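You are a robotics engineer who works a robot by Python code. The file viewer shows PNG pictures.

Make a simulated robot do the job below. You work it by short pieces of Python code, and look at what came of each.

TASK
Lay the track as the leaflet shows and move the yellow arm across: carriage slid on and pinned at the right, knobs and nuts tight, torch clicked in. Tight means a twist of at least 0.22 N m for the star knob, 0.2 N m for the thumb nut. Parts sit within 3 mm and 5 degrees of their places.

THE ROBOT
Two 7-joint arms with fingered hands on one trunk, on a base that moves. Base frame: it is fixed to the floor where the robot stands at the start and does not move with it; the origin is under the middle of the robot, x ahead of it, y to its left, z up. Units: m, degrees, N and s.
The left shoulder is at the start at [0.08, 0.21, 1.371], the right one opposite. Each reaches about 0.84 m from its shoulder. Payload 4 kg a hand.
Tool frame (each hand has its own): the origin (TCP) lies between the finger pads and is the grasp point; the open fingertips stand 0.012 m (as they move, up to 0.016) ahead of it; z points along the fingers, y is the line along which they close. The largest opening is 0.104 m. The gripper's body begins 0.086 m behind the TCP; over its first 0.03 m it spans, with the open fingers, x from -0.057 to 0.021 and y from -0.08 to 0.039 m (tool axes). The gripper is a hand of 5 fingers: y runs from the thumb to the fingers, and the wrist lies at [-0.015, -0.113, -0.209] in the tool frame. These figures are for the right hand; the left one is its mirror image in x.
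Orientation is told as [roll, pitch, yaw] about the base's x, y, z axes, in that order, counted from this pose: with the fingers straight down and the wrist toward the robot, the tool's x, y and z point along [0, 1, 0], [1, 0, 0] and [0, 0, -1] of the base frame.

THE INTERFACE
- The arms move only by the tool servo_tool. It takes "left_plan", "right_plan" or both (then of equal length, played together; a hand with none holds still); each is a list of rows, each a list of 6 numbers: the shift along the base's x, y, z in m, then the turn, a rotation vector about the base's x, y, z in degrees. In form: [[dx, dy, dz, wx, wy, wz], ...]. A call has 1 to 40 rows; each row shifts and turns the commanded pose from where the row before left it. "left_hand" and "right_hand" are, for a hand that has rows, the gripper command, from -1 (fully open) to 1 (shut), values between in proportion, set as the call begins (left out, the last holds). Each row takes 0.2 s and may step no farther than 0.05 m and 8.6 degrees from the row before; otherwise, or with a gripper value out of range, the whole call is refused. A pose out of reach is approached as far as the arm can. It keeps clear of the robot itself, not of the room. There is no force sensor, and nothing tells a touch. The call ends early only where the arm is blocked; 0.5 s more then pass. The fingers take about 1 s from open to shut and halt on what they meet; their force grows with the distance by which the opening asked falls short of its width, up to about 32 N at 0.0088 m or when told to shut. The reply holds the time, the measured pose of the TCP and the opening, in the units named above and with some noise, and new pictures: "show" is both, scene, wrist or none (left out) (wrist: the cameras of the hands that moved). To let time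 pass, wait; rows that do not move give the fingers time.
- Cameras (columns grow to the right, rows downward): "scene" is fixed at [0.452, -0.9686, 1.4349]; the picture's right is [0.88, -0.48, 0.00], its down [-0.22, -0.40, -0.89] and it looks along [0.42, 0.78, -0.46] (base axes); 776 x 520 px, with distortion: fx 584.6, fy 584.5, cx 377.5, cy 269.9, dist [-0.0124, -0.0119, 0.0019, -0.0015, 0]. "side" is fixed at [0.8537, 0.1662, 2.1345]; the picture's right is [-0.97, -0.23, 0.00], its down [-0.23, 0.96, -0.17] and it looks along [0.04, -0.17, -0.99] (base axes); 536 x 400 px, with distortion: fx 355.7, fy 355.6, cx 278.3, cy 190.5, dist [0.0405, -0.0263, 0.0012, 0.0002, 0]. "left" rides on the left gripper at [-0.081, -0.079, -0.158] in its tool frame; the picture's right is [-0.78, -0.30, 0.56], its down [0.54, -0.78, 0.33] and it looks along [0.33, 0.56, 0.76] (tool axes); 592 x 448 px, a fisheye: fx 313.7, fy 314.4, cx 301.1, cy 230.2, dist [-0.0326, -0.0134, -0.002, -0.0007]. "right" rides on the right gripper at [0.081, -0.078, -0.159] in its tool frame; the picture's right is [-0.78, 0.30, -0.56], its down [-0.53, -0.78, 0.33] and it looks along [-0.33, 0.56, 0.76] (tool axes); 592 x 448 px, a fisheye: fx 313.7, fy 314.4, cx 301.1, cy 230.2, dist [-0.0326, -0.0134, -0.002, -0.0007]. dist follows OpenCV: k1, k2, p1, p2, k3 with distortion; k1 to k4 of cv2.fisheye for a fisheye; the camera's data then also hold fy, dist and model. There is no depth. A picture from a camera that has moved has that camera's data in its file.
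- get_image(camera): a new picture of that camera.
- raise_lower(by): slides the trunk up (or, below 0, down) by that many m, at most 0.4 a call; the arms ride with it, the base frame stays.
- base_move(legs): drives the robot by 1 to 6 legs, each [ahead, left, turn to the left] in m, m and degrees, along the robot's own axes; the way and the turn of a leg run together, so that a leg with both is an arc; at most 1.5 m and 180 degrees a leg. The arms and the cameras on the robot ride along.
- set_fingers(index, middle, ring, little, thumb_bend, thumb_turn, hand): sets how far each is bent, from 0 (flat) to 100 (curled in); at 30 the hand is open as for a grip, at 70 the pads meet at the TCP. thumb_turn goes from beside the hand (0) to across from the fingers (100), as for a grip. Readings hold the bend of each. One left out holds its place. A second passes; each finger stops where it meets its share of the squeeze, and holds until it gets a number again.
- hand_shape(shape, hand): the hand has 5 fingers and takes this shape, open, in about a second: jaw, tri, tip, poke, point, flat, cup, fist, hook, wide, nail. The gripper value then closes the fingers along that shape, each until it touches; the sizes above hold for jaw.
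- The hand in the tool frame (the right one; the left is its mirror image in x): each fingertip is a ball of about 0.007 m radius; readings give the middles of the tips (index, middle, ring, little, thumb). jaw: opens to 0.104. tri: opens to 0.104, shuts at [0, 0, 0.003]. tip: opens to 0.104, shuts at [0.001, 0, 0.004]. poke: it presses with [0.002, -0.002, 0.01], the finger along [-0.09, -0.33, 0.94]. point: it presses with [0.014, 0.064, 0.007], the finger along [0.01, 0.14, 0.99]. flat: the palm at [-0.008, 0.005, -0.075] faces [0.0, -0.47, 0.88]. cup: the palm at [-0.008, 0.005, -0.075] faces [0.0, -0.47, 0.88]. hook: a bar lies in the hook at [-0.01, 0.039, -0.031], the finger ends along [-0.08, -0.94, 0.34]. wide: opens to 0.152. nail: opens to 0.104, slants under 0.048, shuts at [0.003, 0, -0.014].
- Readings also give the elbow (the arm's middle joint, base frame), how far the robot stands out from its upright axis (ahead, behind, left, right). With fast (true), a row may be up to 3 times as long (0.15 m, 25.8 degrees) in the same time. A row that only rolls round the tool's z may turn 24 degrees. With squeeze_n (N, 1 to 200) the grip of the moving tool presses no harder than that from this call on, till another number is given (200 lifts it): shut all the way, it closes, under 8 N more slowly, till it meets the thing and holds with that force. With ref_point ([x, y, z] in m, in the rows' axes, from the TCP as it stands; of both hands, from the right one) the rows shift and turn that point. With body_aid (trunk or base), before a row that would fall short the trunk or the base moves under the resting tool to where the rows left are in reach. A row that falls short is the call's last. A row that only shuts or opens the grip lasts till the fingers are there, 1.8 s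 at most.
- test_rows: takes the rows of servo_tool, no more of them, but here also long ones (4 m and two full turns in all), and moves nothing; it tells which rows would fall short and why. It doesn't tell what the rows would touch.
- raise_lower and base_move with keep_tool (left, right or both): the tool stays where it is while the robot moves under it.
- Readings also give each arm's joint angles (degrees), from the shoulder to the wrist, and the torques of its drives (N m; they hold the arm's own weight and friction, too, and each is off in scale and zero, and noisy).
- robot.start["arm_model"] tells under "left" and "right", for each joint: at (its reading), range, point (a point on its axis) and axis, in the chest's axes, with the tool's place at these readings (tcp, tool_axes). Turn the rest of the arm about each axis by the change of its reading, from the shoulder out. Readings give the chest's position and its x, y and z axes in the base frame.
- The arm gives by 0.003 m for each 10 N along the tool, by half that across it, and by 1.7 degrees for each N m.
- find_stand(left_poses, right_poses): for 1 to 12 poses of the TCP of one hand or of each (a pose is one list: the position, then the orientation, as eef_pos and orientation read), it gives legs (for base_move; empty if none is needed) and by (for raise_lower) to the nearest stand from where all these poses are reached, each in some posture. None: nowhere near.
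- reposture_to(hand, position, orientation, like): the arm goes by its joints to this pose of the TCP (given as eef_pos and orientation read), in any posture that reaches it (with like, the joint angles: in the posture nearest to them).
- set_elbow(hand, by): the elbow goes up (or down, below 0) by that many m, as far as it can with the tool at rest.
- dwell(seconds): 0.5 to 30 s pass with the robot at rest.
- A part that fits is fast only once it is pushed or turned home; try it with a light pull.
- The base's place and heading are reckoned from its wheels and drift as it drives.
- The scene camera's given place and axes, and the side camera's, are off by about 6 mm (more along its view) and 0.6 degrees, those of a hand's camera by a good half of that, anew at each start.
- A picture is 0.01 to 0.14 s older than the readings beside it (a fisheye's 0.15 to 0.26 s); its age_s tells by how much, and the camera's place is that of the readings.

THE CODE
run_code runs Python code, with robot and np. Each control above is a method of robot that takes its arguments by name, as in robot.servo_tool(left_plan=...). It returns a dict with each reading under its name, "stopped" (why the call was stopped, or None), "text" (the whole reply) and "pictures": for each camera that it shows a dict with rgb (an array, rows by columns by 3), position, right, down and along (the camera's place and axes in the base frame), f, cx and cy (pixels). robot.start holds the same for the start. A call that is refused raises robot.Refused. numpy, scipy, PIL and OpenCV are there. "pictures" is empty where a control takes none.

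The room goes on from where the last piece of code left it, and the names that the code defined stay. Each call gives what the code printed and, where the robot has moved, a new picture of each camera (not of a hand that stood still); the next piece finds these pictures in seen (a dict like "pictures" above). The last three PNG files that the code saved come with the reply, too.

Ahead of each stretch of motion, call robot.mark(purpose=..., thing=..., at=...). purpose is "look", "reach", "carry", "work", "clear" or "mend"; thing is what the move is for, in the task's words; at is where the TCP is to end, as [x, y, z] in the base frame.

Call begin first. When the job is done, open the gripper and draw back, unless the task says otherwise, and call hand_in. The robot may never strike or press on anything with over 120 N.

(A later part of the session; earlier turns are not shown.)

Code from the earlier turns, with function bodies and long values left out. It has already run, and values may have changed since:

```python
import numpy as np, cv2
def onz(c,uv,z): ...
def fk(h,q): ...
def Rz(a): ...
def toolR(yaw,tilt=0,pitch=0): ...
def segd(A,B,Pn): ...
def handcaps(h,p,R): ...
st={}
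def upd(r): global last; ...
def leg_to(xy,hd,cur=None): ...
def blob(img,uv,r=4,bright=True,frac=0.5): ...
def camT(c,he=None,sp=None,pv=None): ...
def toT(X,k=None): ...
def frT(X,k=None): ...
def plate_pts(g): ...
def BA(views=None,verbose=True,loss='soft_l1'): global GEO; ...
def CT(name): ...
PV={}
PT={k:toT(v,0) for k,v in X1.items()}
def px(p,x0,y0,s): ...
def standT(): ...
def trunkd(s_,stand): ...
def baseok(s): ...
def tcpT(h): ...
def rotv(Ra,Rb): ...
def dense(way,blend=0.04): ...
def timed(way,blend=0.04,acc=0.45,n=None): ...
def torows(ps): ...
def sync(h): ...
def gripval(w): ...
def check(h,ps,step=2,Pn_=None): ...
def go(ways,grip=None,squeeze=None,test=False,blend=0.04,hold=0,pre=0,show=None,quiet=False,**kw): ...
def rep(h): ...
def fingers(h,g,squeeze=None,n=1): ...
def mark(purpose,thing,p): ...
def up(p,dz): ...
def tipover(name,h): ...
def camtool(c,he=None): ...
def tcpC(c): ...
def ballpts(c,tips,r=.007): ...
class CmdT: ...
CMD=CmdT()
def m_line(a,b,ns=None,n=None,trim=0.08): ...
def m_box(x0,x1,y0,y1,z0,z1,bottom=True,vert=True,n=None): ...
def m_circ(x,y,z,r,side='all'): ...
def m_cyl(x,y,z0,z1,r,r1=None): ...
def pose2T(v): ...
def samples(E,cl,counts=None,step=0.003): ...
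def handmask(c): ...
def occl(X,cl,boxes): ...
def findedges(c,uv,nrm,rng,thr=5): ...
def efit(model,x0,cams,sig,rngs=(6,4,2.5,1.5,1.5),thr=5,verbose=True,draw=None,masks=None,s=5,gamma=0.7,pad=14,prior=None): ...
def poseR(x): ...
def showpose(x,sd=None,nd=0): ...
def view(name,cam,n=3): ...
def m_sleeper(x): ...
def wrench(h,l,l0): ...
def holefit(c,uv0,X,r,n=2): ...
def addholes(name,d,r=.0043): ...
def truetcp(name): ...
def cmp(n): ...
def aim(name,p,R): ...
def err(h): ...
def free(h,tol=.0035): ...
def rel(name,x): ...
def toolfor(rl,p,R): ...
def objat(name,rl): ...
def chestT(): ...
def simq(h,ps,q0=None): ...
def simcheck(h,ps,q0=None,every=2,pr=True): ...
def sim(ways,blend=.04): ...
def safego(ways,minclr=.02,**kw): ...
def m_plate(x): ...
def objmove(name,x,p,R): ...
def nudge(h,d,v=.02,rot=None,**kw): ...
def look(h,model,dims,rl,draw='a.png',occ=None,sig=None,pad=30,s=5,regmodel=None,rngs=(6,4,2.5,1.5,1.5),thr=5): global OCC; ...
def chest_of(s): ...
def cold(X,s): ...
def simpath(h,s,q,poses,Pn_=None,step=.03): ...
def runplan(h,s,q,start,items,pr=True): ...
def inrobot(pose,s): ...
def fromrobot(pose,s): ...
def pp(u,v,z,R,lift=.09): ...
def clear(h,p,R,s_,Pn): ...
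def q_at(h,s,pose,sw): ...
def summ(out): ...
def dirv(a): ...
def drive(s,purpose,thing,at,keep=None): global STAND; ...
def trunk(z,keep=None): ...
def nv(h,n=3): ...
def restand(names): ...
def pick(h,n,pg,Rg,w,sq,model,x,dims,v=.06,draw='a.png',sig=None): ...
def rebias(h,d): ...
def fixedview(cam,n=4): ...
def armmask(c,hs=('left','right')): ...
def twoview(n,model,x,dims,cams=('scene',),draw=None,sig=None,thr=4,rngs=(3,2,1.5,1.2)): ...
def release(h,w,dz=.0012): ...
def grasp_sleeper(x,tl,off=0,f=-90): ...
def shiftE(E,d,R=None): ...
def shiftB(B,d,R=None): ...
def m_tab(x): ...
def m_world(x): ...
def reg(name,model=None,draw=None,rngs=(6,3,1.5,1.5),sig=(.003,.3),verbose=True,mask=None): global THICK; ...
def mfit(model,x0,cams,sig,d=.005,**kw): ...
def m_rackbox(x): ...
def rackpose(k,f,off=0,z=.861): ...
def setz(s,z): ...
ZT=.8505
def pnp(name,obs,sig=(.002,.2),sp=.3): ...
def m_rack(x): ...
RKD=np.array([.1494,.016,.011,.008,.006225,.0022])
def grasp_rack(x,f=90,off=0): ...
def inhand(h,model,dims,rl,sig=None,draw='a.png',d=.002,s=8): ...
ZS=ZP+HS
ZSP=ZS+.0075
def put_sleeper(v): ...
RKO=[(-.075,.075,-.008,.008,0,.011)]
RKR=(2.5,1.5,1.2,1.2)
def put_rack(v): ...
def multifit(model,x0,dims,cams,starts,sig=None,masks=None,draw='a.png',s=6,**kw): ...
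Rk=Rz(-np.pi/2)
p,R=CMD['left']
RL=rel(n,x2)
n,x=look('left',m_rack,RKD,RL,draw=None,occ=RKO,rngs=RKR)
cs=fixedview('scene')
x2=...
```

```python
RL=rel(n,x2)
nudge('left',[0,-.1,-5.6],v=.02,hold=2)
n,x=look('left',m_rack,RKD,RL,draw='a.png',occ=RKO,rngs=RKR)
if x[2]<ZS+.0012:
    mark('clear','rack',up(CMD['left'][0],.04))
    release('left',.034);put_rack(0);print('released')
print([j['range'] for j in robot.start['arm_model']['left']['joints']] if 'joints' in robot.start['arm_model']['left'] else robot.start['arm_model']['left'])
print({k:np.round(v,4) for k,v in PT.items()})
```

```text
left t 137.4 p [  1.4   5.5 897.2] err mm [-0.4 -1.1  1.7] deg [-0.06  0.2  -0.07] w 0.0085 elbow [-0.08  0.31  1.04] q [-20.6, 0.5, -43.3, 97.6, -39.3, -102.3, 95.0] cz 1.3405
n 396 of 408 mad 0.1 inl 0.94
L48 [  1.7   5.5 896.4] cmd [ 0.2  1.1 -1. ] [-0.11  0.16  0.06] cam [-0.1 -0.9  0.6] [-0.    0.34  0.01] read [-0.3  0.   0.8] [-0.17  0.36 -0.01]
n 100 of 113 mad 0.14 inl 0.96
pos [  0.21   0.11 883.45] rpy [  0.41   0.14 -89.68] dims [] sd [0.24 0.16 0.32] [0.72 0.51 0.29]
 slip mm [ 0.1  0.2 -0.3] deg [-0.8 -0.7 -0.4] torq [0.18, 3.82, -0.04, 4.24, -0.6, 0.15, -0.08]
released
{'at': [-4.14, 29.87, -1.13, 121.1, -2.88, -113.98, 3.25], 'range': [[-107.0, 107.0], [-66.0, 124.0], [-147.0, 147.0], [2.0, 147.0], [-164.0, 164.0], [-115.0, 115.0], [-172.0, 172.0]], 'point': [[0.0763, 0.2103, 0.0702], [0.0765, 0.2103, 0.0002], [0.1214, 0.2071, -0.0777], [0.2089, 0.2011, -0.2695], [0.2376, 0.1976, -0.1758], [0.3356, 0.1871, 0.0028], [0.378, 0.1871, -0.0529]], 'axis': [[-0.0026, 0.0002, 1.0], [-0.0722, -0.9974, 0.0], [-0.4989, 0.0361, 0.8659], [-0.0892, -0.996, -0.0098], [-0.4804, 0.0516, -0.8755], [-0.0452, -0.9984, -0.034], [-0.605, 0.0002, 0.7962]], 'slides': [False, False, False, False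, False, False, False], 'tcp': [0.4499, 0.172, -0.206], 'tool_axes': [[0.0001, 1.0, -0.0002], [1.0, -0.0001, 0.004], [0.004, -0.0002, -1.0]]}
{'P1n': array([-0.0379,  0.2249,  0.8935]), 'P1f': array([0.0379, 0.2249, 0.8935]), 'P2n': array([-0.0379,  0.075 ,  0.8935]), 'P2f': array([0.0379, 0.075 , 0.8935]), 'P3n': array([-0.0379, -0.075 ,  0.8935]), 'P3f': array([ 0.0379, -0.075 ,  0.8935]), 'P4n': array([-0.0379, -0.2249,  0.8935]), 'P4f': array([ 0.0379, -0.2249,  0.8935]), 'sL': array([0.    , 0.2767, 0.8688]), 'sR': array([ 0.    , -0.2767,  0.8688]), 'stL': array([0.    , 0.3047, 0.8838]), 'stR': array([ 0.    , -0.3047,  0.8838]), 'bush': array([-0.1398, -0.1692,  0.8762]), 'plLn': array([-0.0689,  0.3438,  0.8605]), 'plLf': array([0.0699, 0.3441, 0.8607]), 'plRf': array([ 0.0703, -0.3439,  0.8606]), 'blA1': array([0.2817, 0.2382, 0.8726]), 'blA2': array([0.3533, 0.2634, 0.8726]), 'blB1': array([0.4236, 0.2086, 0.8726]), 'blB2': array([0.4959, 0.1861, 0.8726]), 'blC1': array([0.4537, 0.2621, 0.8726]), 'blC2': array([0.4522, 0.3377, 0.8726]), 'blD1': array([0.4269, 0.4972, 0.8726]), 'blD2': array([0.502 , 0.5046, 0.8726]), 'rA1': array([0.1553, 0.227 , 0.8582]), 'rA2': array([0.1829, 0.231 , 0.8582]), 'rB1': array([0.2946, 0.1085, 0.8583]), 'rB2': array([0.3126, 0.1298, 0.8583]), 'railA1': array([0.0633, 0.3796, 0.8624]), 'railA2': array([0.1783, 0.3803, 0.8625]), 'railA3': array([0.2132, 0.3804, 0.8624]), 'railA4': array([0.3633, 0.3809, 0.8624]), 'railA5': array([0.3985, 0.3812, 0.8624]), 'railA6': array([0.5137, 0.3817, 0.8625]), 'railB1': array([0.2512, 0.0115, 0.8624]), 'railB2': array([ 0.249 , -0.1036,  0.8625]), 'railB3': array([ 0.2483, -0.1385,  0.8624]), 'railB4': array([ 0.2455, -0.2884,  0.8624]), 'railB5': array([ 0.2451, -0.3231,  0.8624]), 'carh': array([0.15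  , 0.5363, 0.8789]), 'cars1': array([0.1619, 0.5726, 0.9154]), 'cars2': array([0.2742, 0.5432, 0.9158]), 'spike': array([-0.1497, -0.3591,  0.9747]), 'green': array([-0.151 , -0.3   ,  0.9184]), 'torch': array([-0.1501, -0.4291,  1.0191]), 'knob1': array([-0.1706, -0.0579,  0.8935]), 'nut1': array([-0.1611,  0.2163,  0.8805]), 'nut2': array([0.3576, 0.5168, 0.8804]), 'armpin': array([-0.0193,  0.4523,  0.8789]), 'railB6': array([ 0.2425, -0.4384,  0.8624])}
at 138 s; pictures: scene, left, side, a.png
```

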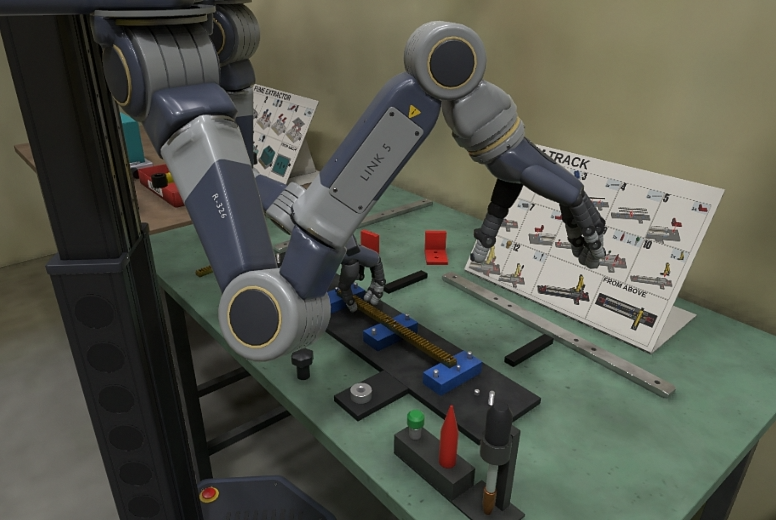

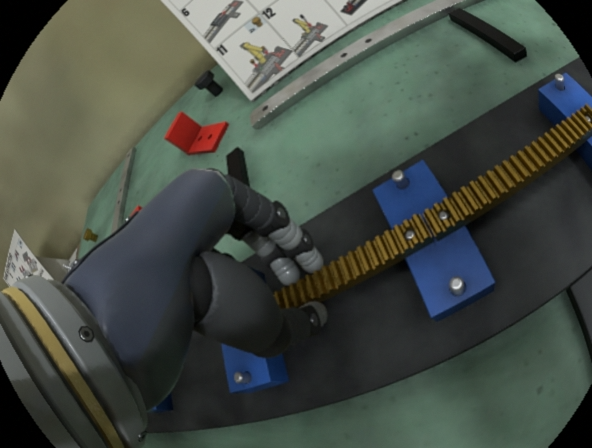

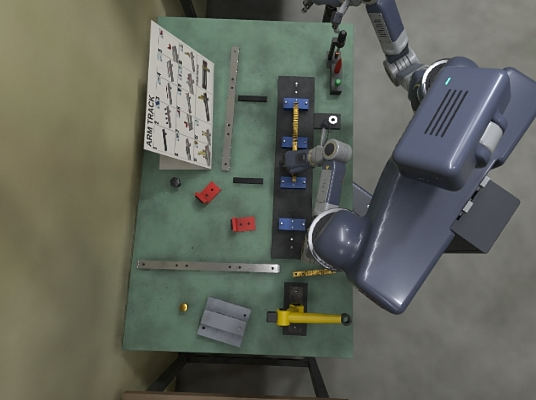

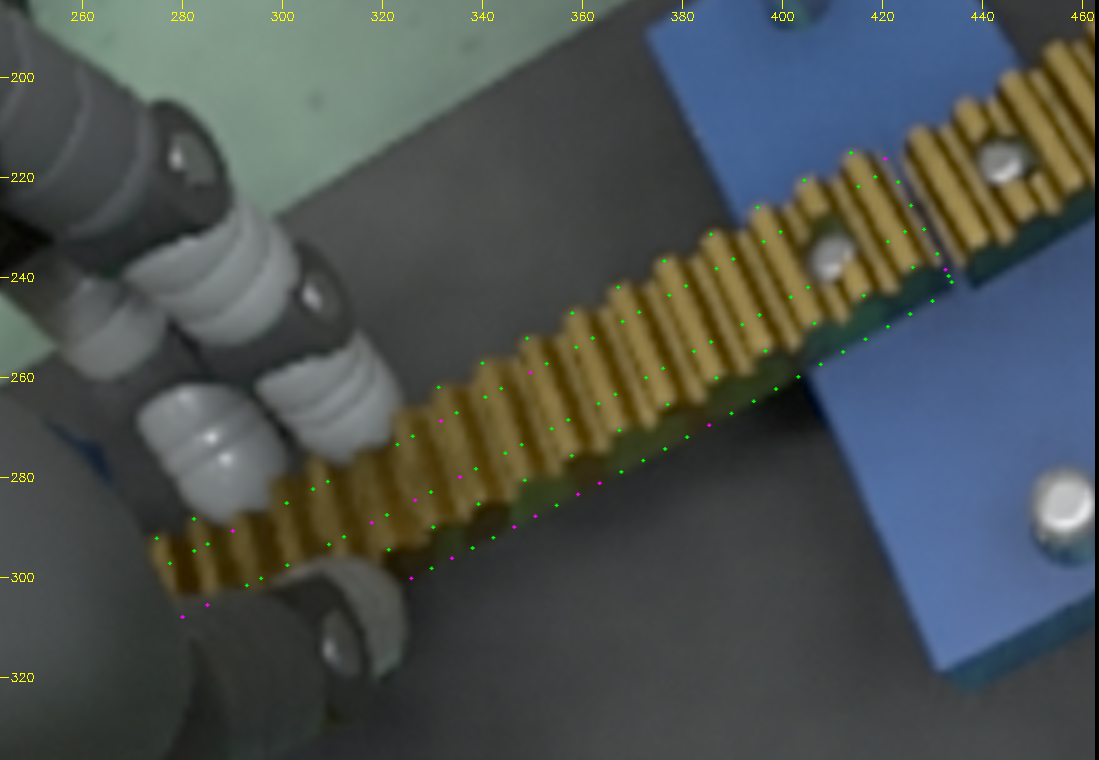

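```python
def armballs(h,q,s=None):
    pc,Rc=chestT() if s is None else chest_of(s);p,R,pts,_=fk(h,q);pts=pts@Rc.T+pc;p=Rc@p+pc;R=Rc@R;o=[]
    for a,b,r in [(pts[1]+[0,0,.05],pts[1],.075),(pts[1],pts[3],.058),(pts[3],pts[5],.05)]+handcaps(h,p,R)+[(p+R@[0,.03,-.06],p+R@[0,.02,0],.025),(p+R@[0,-.045,-.06],p+R@[0,-.02,0],.015)]:
        o.append(np.c_[np.linspace(a,b,8),np.full(8,r)])
    return np.vstack(o)
def armgap(ql,qr,s=None):
    A=armballs('left',ql,s);B=armballs('right',qr,s);D=np.linalg.norm(A[:,None,:3]-B[None,:,:3],axis=2)-A[:,None,3]-B[None,:,3];i,j=np.unravel_index(D.argmin(),D.shape);return D.min(),i//8,j//8
def paths(ways,blend=.04,delay=None):
    ps={h:timed([CMD[h]]+list(w),blend) for h,w in ways.items()};delay=delay or {}
    ps={h:[p[0]]*delay.get(h,0)+p for h,p in ps.items()};n=max(len(p) for p in ps.values())
    return {h:p+[p[-1]]*(n-len(p)) for h,p in ps.items()}
def sim2(ps):
    S={h:simcheck(h,p) for h,p in ps.items()};n=len(next(iter(S.values())))
    Q={h:([r[4] for r in S[h]] if h in S else [st[h+'_joint angles']]*n) for h in('left','right')}
    g=[armgap(a,b) for a,b in zip(Q['left'],Q['right'])];i=np.argmin([x[0] for x in g]);print(' rows',n,'arm gap',round(g[i][0],3),'at',i,g[i][1:],'end',round(g[-1][0],3))
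    return min(min(r[0] for r in v) for v in S.values()),max(max(r[2] for r in v) for v in S.values()),g[i][0]
def play(ps,grip=None,squeeze=None,hold=0,check=True,minclr=.02,mingap=.02,**kw):
    if check:
        c,e,g=sim2(ps)
        if c<minclr or e>.001 or g<mingap: raise RuntimeError('unsafe')
    rows={h:torows(p)+[[0.]*6]*hold for h,p in ps.items()};n=len(next(iter(rows.values())))
    for i in range(0,n,40):
        a={h+'_plan':rows[h][i:i+40] for h in rows}
        if i==0:
            for h,g in (grip or {}).items(): a[h+'_hand']=g
            if squeeze: a['squeeze_n']=squeeze
        r=upd(robot.servo_tool(**a,**kw))
        if r.get('stopped') or 'short' in r['text'].lower():
            print(r['text']);[sync(h) for h in ps];return None
    for h in ps: CMD[h]=ps[h][-1];rep(h)
    return r
A=lambda *a:np.array(a,float)
cA=(PT['railA1']+PT['railA6'])/2;aA=np.degrees(np.arctan2(*(PT['railA6']-PT['railA1'])[1::-1]));print(cA,aA)
pl,Rl=CMD['left'];RA=toolR(aA+90+2,0,2);R1=toolR(6.5+90-2.8,0,2)
WL=[(up(pl,.05),Rl,.15,.02),(A(.14,.13,.96),toolR(35,0,2),.235),(A(cA[0],cA[1],.935),RA,.235,.03),(A(cA[0],cA[1],.90),RA,.1)]
WR=[(A(0,-.1,1.05),toolR(20,0,2),.235,.1),(A(-.06,.25,.97),toolR(85,0,2),.235,.08),(A(-.0825,.385,.93),R1,.2,.03),(A(-.0825,.388,.897),R1,.1)]
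for d in(0,3,6):
    ps=paths({'left':WL,'right':WR},delay={'right':d});print(sim2(ps))
```

```text
[0.2885 0.3807 0.8625] 0.27190396273196904
 sim: min clr 0.08 at row 9 elbow [-0.08  0.3   1.04] | min margin 4 at 2 [ -17.    1.  -40.  107.  -41. -111.   88.] | max err 0.0001 | end [  27.   17.    3.   80.  -40. -100.   91.] [-0.02  0.28  1.05]
 sim: min clr 0.058 at row 18 elbow [-0.14 -0.03  1.11] | min margin 10 at 0 [  50.   44.  -33.  109.   36. -105.    3.] | max err 0.0001 | end [-49.  39. -66.  68.  53. -51. -28.] [-0.14 -0.02  1.1 ]
 rows 21 arm gap -0.074 at 18 (np.int64(1), np.int64(3)) end -0.07
(np.float64(0.05761586920770043), np.float64(9.115166619938497e-05), np.float64(-0.0735772858975634))
 sim: min clr 0.08 at row 9 elbow [-0.08  0.3   1.04] | min margin 4 at 2 [ -17.    1.  -40.  107.  -41. -111.   88.] | max err 0.0001 | end [  27.   17.    3.   80.  -40. -100.   91.] [-0.02  0.28  1.05]
 sim: min clr 0.058 at row 21 elbow [-0.14 -0.03  1.11] | min margin 10 at 0 [  50.   46.  -33.  107.   35. -105.    4.] | max err 0.0001 | end [-49.  39. -66.  68.  53. -51. -28.] [-0.14 -0.02  1.1 ]
 rows 24 arm gap -0.074 at 21 (np.int64(1), np.int64(3)) end -0.07
(np.float64(0.05761586920770043), np.float64(9.115166619938497e-05), np.float64(-0.0735772858978737))
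 sim: min clr 0.08 at row 9 elbow [-0.08  0.3   1.04] | min margin 4 at 2 [ -17.    1.  -40.  107.  -41. -111.   88.] | max err 0.0001 | end [  27.   17.    3.   80.  -40. -100.   91.] [-0.02  0.28  1.05]
 sim: min clr 0.058 at row 24 elbow [-0.14 -0.03  1.11] | min margin 10 at 0 [  50.   46.  -33.  107.   35. -105.    4.] | max err 0.0001 | end [-49.  39. -66.  68.  53. -51. -28.] [-0.14 -0.02  1.1 ]
 rows 27 arm gap -0.074 at 24 (np.int64(1), np.int64(3)) end -0.07
(np.float64(0.05761586920770043), np.float64(9.115166619938497e-05), np.float64(-0.0735772858978737))
at 138 s; pictures: none, as the robot has not moved
```

```python
for (u_,z_) in[(.38,.96),(.42,.96),(.40,1.05),(.36,1.12)]:
    WL=[(up(pl,.05),Rl,.15,.02),(A(.16,.12,.96),toolR(35,0,2),.235),(A(u_,cA[1],z_),RA,.235,.03)]
    ps=paths({'left':WL,'right':WR},delay={'right':2});print(u_,z_,np.round(sim2(ps),3))
```

```text
sim: min clr 0.08 at row 6 elbow [-0.08  0.3   1.04] | min margin 4 at 2 [ -17.    2.  -40.  107.  -40. -111.   88.] | max err 0.0001 | end [  29.   37.    2.   64.  -41. -102.   88.] [0.08 0.28 1.09]
 sim: min clr 0.058 at row 20 elbow [-0.14 -0.03  1.11] | min margin 10 at 0 [  50.   46.  -33.  107.   35. -105.    4.] | max err 0.0001 | end [-49.  39. -66.  68.  53. -51. -28.] [-0.14 -0.02  1.1 ]
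 rows 23 arm gap -0.011 at 20 (np.int64(1), np.int64(2)) end 0.003
0.38 0.96 [ 0.058  0.    -0.011]
 sim: min clr 0.046 at row 15 elbow [0.11 0.28 1.11] | min margin 4 at 2 [ -17.    2.  -40.  107.  -40. -111.   88.] | max err 0.0001 | end [ 30.  45.   2.  51. -41. -98.  91.] [0.11 0.28 1.11]
 sim: min clr 0.058 at row 20 elbow [-0.14 -0.03  1.11] | min margin 10 at 0 [  50.   46.  -33.  107.   35. -105.    4.] | max err 0.0001 | end [-49.  39. -66.  68.  53. -51. -28.] [-0.14 -0.02  1.1 ]
 rows 23 arm gap 0.012 at 20 (np.int64(1), np.int64(2)) end 0.033
0.42 0.96 [0.046 0.    0.012]
 sim: min clr 0.067 at row 15 elbow [0.12 0.28 1.12] | min margin 1 at 11 [  21.   27.   -5.   92.  -41. -114.   73.] | max err 0.0001 | end [  30.   47.    1.   66.  -43. -111.   80.] [0.12 0.28 1.12]
 sim: min clr 0.058 at row 20 elbow [-0.14 -0.03  1.11] | min margin 10 at 0 [  50.   46.  -33.  107.   35. -105.    4.] | max err 0.0001 | end [-49.  39. -66.  68.  53. -51. -28.] [-0.14 -0.02  1.1 ]
 rows 23 arm gap 0.018 at 20 (np.int64(1), np.int64(2)) end 0.04
0.4 1.05 [0.058 0.    0.018]
 sim: min clr 0.08 at row 6 elbow [-0.08  0.3   1.04] | min margin 0 at 8 [  -4.   11.   -1.  110.  -44. -115.   71.] | max err 0.0001 | end [  16.   50.   22.   80.  -64. -114.   61.] [0.12 0.22 1.13]
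 sim: min clr 0.058 at row 20 elbow [-0.14 -0.03  1.11] | min margin 10 at 0 [  50.   46.  -33.  107.   35. -105.    4.] | max err 0.0001 | end [-49.  39. -66.  68.  53. -51. -28.] [-0.14 -0.02  1.1 ]
 rows 23 arm gap 0.014 at 19 (np.int64(1), np.int64(2)) end 0.046
0.36 1.12 [0.058 0.    0.014]
at 138 s; pictures: none, as the robot has not moved
```

```python
WR=[(A(-.01,-.14,1.03),toolR(15,0,2),.235,.1),(A(-.07,.20,.945),toolR(75,0,2),.235,.08),(A(-.0825,.375,.915),R1,.2,.03),(A(-.0825,.388,.897),R1,.1)]
for (u_,v_,z_) in[(.41,.42,1.0),(.40,.47,1.02),(.38,.50,1.02),(.41,.45,1.04)]:
    WL=[(up(pl,.045),Rl,.15,.02),(A(.18,.12,.96),toolR(35,0,2),.235),(A(u_,v_,z_),RA,.235,.03)]
    ps=paths({'left':WL,'right':WR},delay={'right':1});print(u_,v_,z_,np.round(sim2(ps),3))
```

```text
sim: min clr 0.056 at row 15 elbow [0.11 0.29 1.11] | min margin 6 at 1 [ -20.    3.  -43.  104.  -39. -109.   90.] | max err 0.0001 | end [  34.   44.    3.   60.  -42. -101.   82.] [0.11 0.29 1.11]
 sim: min clr 0.062 at row 21 elbow [-0.33  0.13  1.1 ] | min margin 10 at 0 [  50.   46.  -33.  107.   35. -105.    4.] | max err 0.0001 | end [  59.  -38. -116.   68.    3.  -72.  -71.] [-0.33  0.13  1.1 ]
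 rows 22 arm gap 0.029 at 20 (np.int64(1), np.int64(2)) end 0.034
0.41 0.42 1.0 [0.056 0.    0.029]
 sim: min clr 0.065 at row 16 elbow [0.11 0.31 1.11] | min margin 6 at 1 [ -20.    3.  -43.  104.  -39. -109.   90.] | max err 0.0001 | end [  39.   45.    5.   64.  -43. -100.   74.] [0.11 0.31 1.11]
 sim: min clr 0.062 at row 21 elbow [-0.33  0.13  1.1 ] | min margin 10 at 0 [  50.   46.  -33.  107.   35. -105.    4.] | max err 0.0001 | end [  59.  -38. -116.   68.    3.  -72.  -71.] [-0.33  0.13  1.1 ]
 rows 22 arm gap 0.032 at 20 (np.int64(1), np.int64(2)) end 0.036
0.4 0.47 1.02 [0.062 0.    0.032]
 sim: min clr 0.08 at row 7 elbow [-0.07  0.3   1.04] | min margin 6 at 1 [ -20.    3.  -43.  104.  -39. -109.   90.] | max err 0.0001 | end [ 41.  42.   7.  68. -44. -99.  69.] [0.1  0.31 1.1 ]
 sim: min clr 0.062 at row 21 elbow [-0.33  0.13  1.1 ] | min margin 10 at 0 [  50.   46.  -33.  107.   35. -105.    4.] | max err 0.0001 | end [  59.  -38. -116.   68.    3.  -72.  -71.] [-0.33  0.13  1.1 ]
 rows 22 arm gap 0.025 at 20 (np.int64(1), np.int64(2)) end 0.028
0.38 0.5 1.02 [0.062 0.    0.025]
 sim: min clr 0.057 at row 16 elbow [0.13 0.3  1.12] | min margin 6 at 1 [ -20.    3.  -43.  104.  -39. -109.   90.] | max err 0.0001 | end [  37.   48.    4.   62.  -43. -103.   75.] [0.13 0.3  1.12]
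 sim: min clr 0.062 at row 21 elbow [-0.33  0.13  1.1 ] | min margin 10 at 0 [  50.   46.  -33.  107.   35. -105.    4.] | max err 0.0001 | end [  59.  -38. -116.   68.    3.  -72.  -71.] [-0.33  0.13  1.1 ]
 rows 22 arm gap 0.04 at 20 (np.int64(1), np.int64(2)) end 0.045
0.41 0.45 1.04 [0.057 0.    0.04 ]
at 138 s; pictures: none, as the robot has not moved
```

```python
WL=[(up(pl,.045),Rl,.15,.02),(A(.18,.12,.96),toolR(35,0,2),.235),(A(.41,.45,1.04),RA,.235,.03)]
for w1,w2 in[(A(.03,-.12,1.04),A(-.03,.20,.95)),(A(.06,-.12,1.04),A(-.02,.20,.95)),(A(.02,-.1,1.05),A(-.05,.23,.95))]:
    WR=[(w1,toolR(15,0,2),.235,.1),(w2,toolR(75,0,2),.235,.08),(A(-.0825,.375,.915),R1,.2,.03),(A(-.0825,.388,.897),R1,.1)]
    ps=paths({'left':WL,'right':WR},delay={'right':2});print(w1,w2,np.round(sim2(ps),3))
    S=simq('right',ps['right']);print(np.array([s[0] for s in S])[::2].round())
```

```text
sim: min clr 0.057 at row 16 elbow [0.13 0.3  1.12] | min margin 6 at 1 [ -20.    3.  -43.  104.  -39. -109.   90.] | max err 0.0001 | end [  37.   48.    4.   62.  -43. -103.   75.] [0.13 0.3  1.12]
 sim: min clr 0.062 at row 22 elbow [-0.14 -0.02  1.1 ] | min margin 10 at 0 [  50.   46.  -33.  107.   35. -105.    4.] | max err 0.0001 | end [-49.  40. -67.  68.  53. -51. -28.] [-0.14 -0.02  1.1 ]
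 rows 23 arm gap 0.038 at 20 (np.int64(1), np.int64(2)) end 0.045
[ 0.03 -0.12  1.04] [-0.03  0.2   0.95] [0.057 0.    0.038]
[[  50.   46.  -33.  107.   35. -105.    4.]
 [  50.   44.  -33.  109.   35. -105.    3.]
 [  48.   36.  -38.  115.   37. -102.   -2.]
 [  45.   27.  -46.  118.   36.  -97.   -9.]
 [  41.   20.  -54.  118.   34.  -92.  -18.]
 [  38.   12.  -62.  118.   33.  -89.  -27.]
 [  33.    7.  -70.  116.   31.  -86.  -34.]
 [  19.   12.  -75.  109.   35.  -79.  -33.]
 [  -2.   22.  -74.  100.   40.  -71.  -29.]
 [ -22.   30.  -72.   89.   45.  -63.  -26.]
 [ -41.   37.  -68.   77.   50.  -56.  -26.]
 [ -49.   40.  -67.   68.   53.  -51.  -28.]]
 sim: min clr 0.057 at row 16 elbow [0.13 0.3  1.12] | min margin 6 at 1 [ -20.    3.  -43.  104.  -39. -109.   90.] | max err 0.0001 | end [  37.   48.    4.   62.  -43. -103.   75.] [0.13 0.3  1.12]
 sim: min clr 0.062 at row 22 elbow [-0.14 -0.02  1.11] | min margin 10 at 0 [  50.   46.  -33.  107.   35. -105.    4.] | max err 0.0001 | end [-49.  40. -67.  68.  53. -51. -28.] [-0.14 -0.02  1.11]
 rows 23 arm gap 0.038 at 20 (np.int64(1), np.int64(2)) end 0.045
[ 0.06 -0.12  1.04] [-0.02  0.2   0.95] [0.057 0.    0.038]
[[  50.   46.  -33.  107.   35. -105.    4.]
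 [  49.   44.  -33.  108.   35. -105.    3.]
 [  47.   37.  -39.  114.   36. -101.   -1.]
 [  42.   30.  -46.  115.   36.  -96.   -7.]
 [  36.   25.  -53.  114.   35.  -89.  -14.]
 [  32.   19.  -60.  113.   35.  -85.  -21.]
 [  27.   15.  -68.  112.   35.  -83.  -28.]
 [  15.   17.  -73.  107.   38.  -77.  -31.]
 [  -3.   24.  -73.   98.   42.  -70.  -29.]
 [ -22.   30.  -71.   89.   45.  -63.  -26.]
 [ -41.   37.  -69.   77.   50.  -56.  -26.]
 [ -49.   40.  -67.   68.   53.  -51.  -28.]]
 sim: min clr 0.057 at row 16 elbow [0.13 0.3  1.12] | min margin 6 at 1 [ -20.    3.  -43.  104.  -39. -109.   90.] | max err 0.0001 | end [  37.   48.    4.   62.  -43. -103.   75.] [0.13 0.3  1.12]
 sim: min clr 0.062 at row 22 elbow [-0.14 -0.02  1.11] | min margin 10 at 0 [  50.   46.  -33.  107.   35. -105.    4.] | max err 0.0001 | end [-49.  40. -68.  68.  54. -50. -28.] [-0.14 -0.02  1.11]
 rows 23 arm gap 0.039 at 20 (np.int64(1), np.int64(2)) end 0.045
[ 0.02 -0.1   1.05] [-0.05  0.23  0.95] [0.057 0.    0.039]
[[  50.   46.  -33.  107.   35. -105.    4.]
 [  50.   44.  -33.  109.   35. -105.    3.]
 [  48.   37.  -38.  116.   37. -103.   -1.]
 [  45.   28.  -45.  121.   36. -100.   -7.]
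 [  41.   20.  -54.  122.   33.  -95.  -14.]
 [  38.   11.  -62.  122.   30.  -91.  -22.]
 [  34.    3.  -70.  120.   26.  -89.  -31.]
 [  25.    5.  -78.  114.   27.  -82.  -32.]
 [   1.   18.  -77.  104.   35.  -72.  -25.]
 [ -22.   29.  -73.   92.   42.  -63.  -22.]
 [ -41.   37.  -69.   77.   50.  -56.  -25.]
 [ -49.   40.  -68.   68.   54.  -50.  -28.]]
at 138 s; pictures: none, as the robot has not moved
```

```python
WR=[(A(.06,-.12,1.04),toolR(15,0,2),.235,.1),(A(-.02,.20,.95),toolR(75,0,2),.235,.08),(A(-.0825,.375,.92),R1,.2,.03),(A(-.0825,.387,.899),R1,.1)]
mark('reach','rack',A(-.0825,.389,.861))
upd(robot.hand_shape(shape='tri',hand='right'))
ps=paths({'left':WL,'right':WR},delay={'right':2})
r=play(ps,grip={'right':gripval(.034),'left':gripval(.046)},hold=3)
```

```text
sim: min clr 0.057 at row 16 elbow [0.13 0.3  1.12] | min margin 6 at 1 [ -20.    3.  -43.  104.  -39. -109.   90.] | max err 0.0001 | end [  37.   48.    4.   62.  -43. -103.   75.] [0.13 0.3  1.12]
 sim: min clr 0.062 at row 22 elbow [-0.14 -0.02  1.11] | min margin 10 at 0 [  50.   46.  -33.  107.   35. -105.    4.] | max err 0.0001 | end [-49.  40. -67.  68.  53. -51. -28.] [-0.14 -0.02  1.11]
 rows 23 arm gap 0.035 at 20 (np.int64(1), np.int64(2)) end 0.044
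left t 145.2 p [ 409.6  448.6 1040.9] err mm [-0.4 -1.4  0.9] deg [-0.12  0.4  -0.02] w 0.0447 elbow [0.13 0.31 1.12] q [38.4, 47.1, 0.7, 64.1, -41.2, -105.1, 74.7] cz 1.3397
right t 145.2 p [-83.6 387.5 896.8] err mm [-1.1  0.5 -2.2] deg [ 0.29  0.22 -0.16] w 0.0337 elbow [-0.14 -0.02  1.1 ] q [-48.3, 39.2, -67.7, 69.1, 52.4, -50.7, -26.6] cz 1.3397
at 145 s; pictures: scene, right, left, side
```

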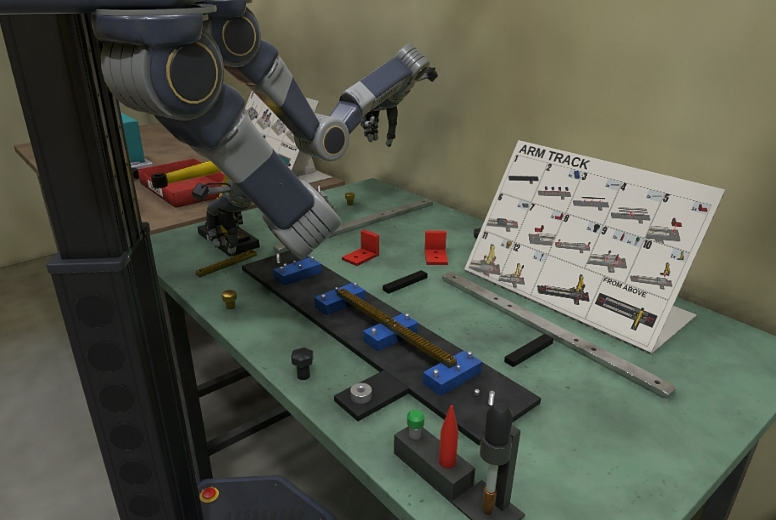

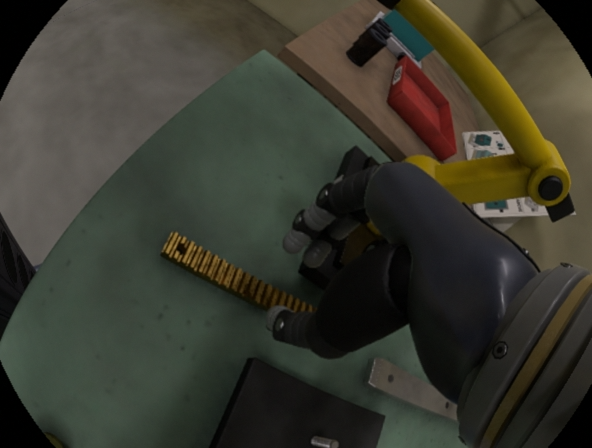

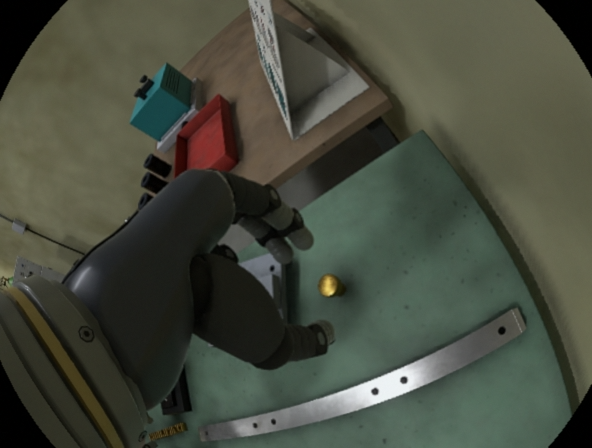

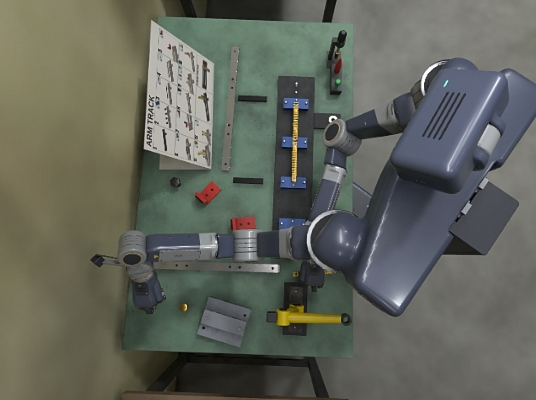

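```python
nLA=nv('left');n=nv('right');OCC=[]
x,sd=mfit(m_rack,np.r_[-.0825,.389,ZT,0,0,np.radians(6.5),RKD],[CT(n)],[.005,.005,.002,0,0,.04]+[0]*6,d=.003,draw='a.png',s=6);showpose(x[:6],sd)
cs=fixedview('scene')
xs,sd=efit(m_rackbox,np.r_[-.0825,.389,ZT,0,0,np.radians(6.5),RKD[:3]],[cs],[.005,.005,0,0,0,.04]+[0]*3,masks=[armmask(cs)],draw='b.png',s=10);showpose(xs[:6],sd)
cmp(n)
```

```text
n 123 of 131 mad 0.16 inl 0.91
pos [-85.36 390.05 850.72] rpy [0.   0.   6.81] dims [] sd [0.1  0.21 0.4 ] [0.   0.   0.14]
n 108 of 108 mad 0.2 inl 0.93
pos [-83.27 385.95 850.5 ] rpy [0.   0.   7.55] dims [] sd [0.55 0.36 0.  ] [0.   0.   0.42]
R50 [-83.7 389.1 898.9] cmd [ 1.2 -2.1  0.1] [-0.21 -0.21  0.1 ] cam [0. 0. 0.] [0. 0. 0.] read [ 0.1 -1.6 -2.1] [ 0.08  0.01 -0.06]
at 145 s; pictures: a.png, b.png
```

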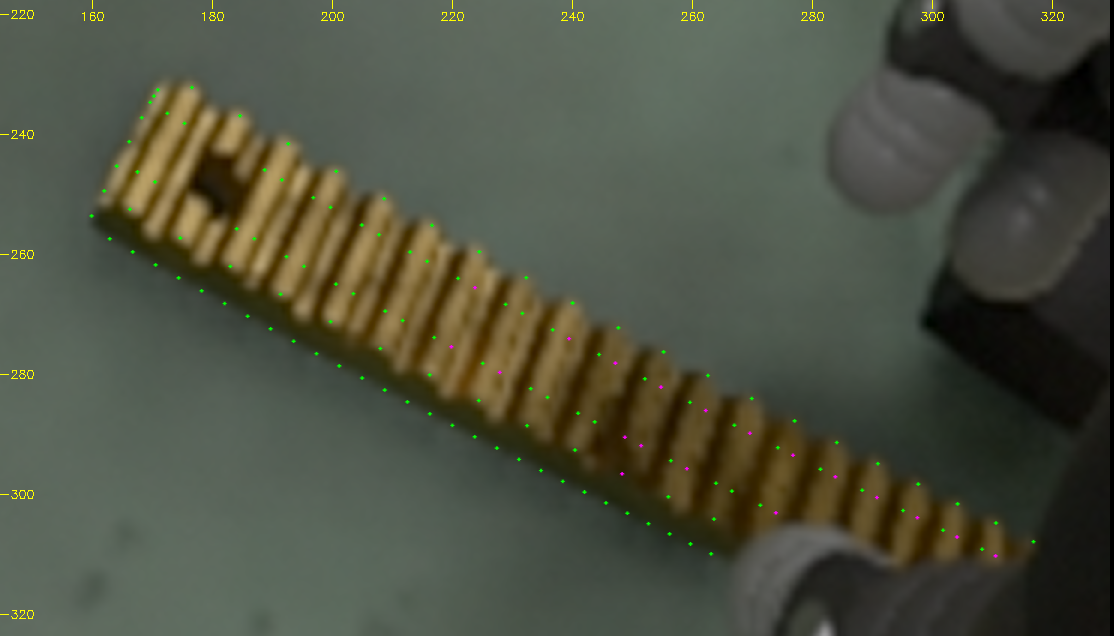

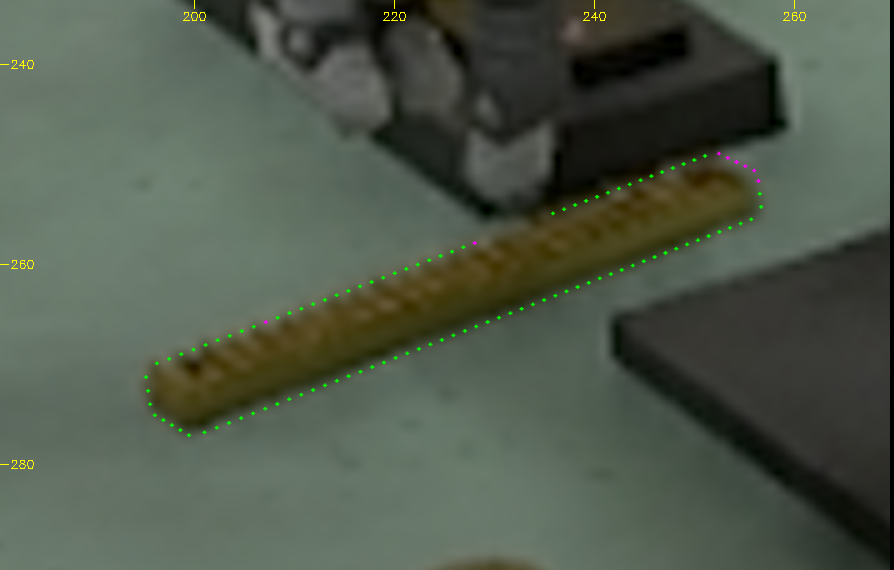

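```python
print(onz(CT(n),[[298,271]],ZT))
pg,Rg=grasp_rack(x,90-2.5,0);p,R=aim(n,pg,Rg);print(p)
p[2]=min(max(p[2],ZT+.0105),ZT+.0125)
go({'right':[(up(p,.018),R,.08,.01),(p,R,.05)]},hold=1)
if free('right'):
    fingers('right',1,14)
    m=nv('right');PV[m]=PV.get(n,np.zeros(6)).copy()
    xx=multifit(m_rack,x,RKD,[CT(m)],[(a,b,0,0,0,c) for a in(-2,0,2) for b in(-2,0,2) for c in(0,)],rngs=RKR,s=5)
    RL1=rel(m,xx);print(RL1)
```

```text
[[-0.0613  0.4284  0.8505]]
[-0.0841  0.388   0.862 ]
right t 146.3 p [-85.1 387.7 863.6] err mm [-1.  -0.3  1.6] deg [ 0.12  0.11 -0.38] w 0.0338 elbow [-0.15 -0.02  1.1 ] q [-50.3, 37.6, -67.7, 63.2, 53.7, -46.1, -31.0] cz 1.3398
right t 148.2 p [-85.2 387.4 863.2] err mm [-1.1 -0.6  1.2] deg [ 0.12  0.11 -0.38] w 0.0111 elbow [-0.15 -0.02  1.1 ] q [-50.3, 37.6, -67.7, 63.2, 53.7, -46.1, -31.0] cz 1.3397
[67.0, 66.0, 99.0, 100.0, 65.0, 100.0] [[0.0093, 0.0102, 0.0036], [-0.0093, 0.0119, 0.0044], [-0.0248, -0.0071, -0.0605], [-0.0359, -0.0087, -0.066], [0.0007, -0.0143, 0.003]]
83.8 [-85.  389.4 850.5] [ 0.4 -0.5  6.6]
82.8 [-85.  389.5 850.3] [ 0.4 -0.4  6.7]
56.8 [-85.4 393.  850.1] [ 0.3 -0.4  6.7]
54.7 [-82.5 389.9 850. ] [-0.6 -1.4  6.2]
n 95 of 103 mad 0.17 inl 0.93
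pos [-85.03 389.5  850.39] rpy [ 0.47 -0.5   6.62] dims [] sd [0.14 0.29 0.39] [0.76 0.47 0.29]
(array([-0.0004,  0.0002,  0.013 ]), array([[-0.999 ,  0.0434,  0.0068],
       [ 0.0435,  0.9987,  0.0249],
       [-0.0057,  0.0252, -0.9997]]))
at 148 s; pictures: scene, right, side, a.png
```

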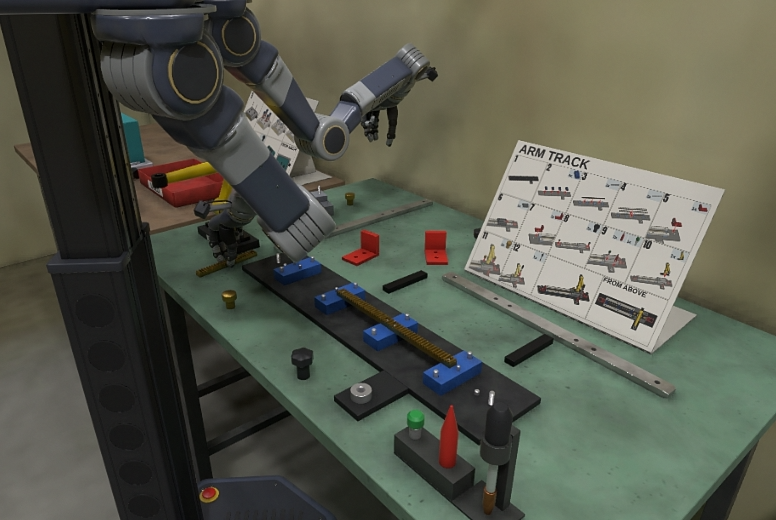

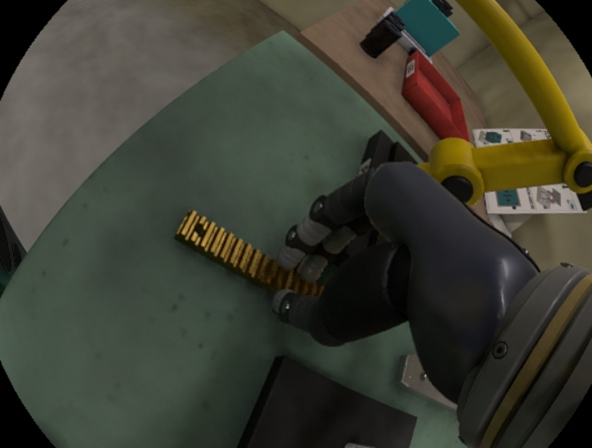

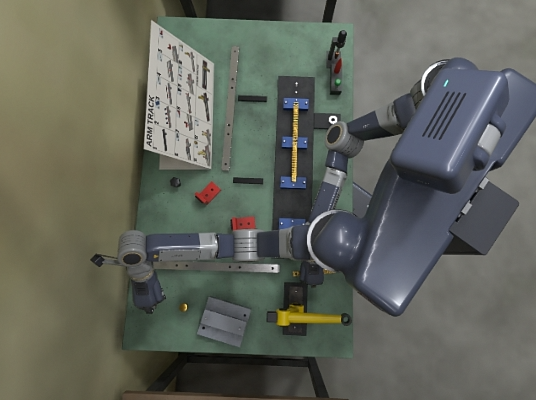

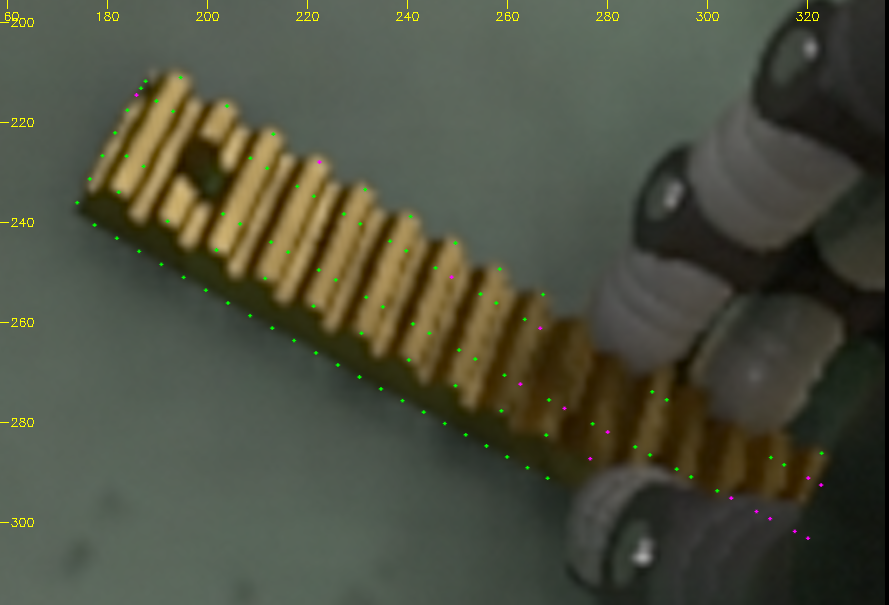

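```python
RL=RL1
pt,Rt=toolfor(RL,A(0,.1503,ZSP+.0065),Rk);print(pt)
mark('carry','rack',up(pt,-.014))
p0,R0=CMD['right']
ps=paths({'right':[(p0+[0,-.004,.058],R0,.12,.02),(A(-.04,.25,.93),toolR(50,0,1.5),.2,.06),(up(pt,.016),Rt,.2,.012),(pt,Rt,.05)]})
play(ps,hold=3)
n,x=look('right',m_rack,RKD,RL,draw='both',occ=RKO,rngs=RKR)
cs=fixedview('scene')
x2=multifit(m_rack,objat(n,RL),RKD,[CT(n),cs],[(0,0,0,0,p_,y_) for p_ in(-2,0,2) for y_ in(-3,-1.5,0,1.5,3)],masks=[handmask(CT(n)),armmask(cs)],rngs=RKR,s=8,thr=4)
r=rel(n,x2);print(((r[0]-RL[0])*1000).round(1),np.degrees(rotv(RL[1],r[1])).round(1))
```

```text
[-0.0006  0.1507  0.9102]
 sim: min clr 0.061 at row 0 elbow [-0.14 -0.02  1.1 ] | min margin 39 at 14 [-14.   3. -66. 103. -24. -76.  45.] | max err 0.0001 | end [-13.   1. -66. 100. -26. -74.  48.] [-0.33 -0.06  1.04]
 rows 17 arm gap 0.036 at 2 (np.int64(1), np.int64(2)) end 0.116
right t 152.4 p [ -0.8 150.9 909.1] err mm [-0.3  0.3 -1.1] deg [-0.3  -0.16 -0.08] w 0.011 elbow [-0.33 -0.06  1.04] q [-14.5, 1.2, -65.0, 100.3, -27.4, -74.2, 48.6] cz 1.3394
n 408 of 427 mad 0.1 inl 0.95
R52 [ -0.6 150.8 908.9] cmd [ 0.  -0.2  1.2] [ 0.22  0.22 -0.  ] cam [-0.4  0.3  1.6] [-0.14  0.06 -0.06] read [-0.2  0.1  0.2] [-0.08  0.06 -0.08]
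n 85 of 104 mad 0.12 inl 0.96
pos [ -0.04 150.57 895.28] rpy [ -0.3    0.83 -89.93] dims [] sd [0.28 0.18 0.36] [0.77 0.47 0.3 ]
 slip mm [ 0.2 -0.1  0.7] deg [ 0.6  1.  -0. ] torq [-0.76, 4.39, -0.12, 6.5, -0.87, 0.75, 0.02]
132.0 [ -0.3 150.5 895.5] [ -0.5   0.4 -90.3]
131.7 [ -0.2 150.5 895.4] [ -0.5   0.5 -90.2]
131.7 [ -0.2 150.5 895.4] [ -0.5   0.5 -90.2]
131.4 [ -0.2 150.4 895.4] [ -0.5   0.3 -90.3]
n 153 of 171 mad 0.13 inl 0.92
pos [ -0.23 150.49 895.41] rpy [ -0.58   0.47 -90.19] dims [] sd [0.22 0.15 0.28] [0.75 0.35 0.23]
[ 0.1 -0.3  0.5] [0.8 0.6 0.2]
at 152 s; pictures: scene, right, side, r.png, a.png
```

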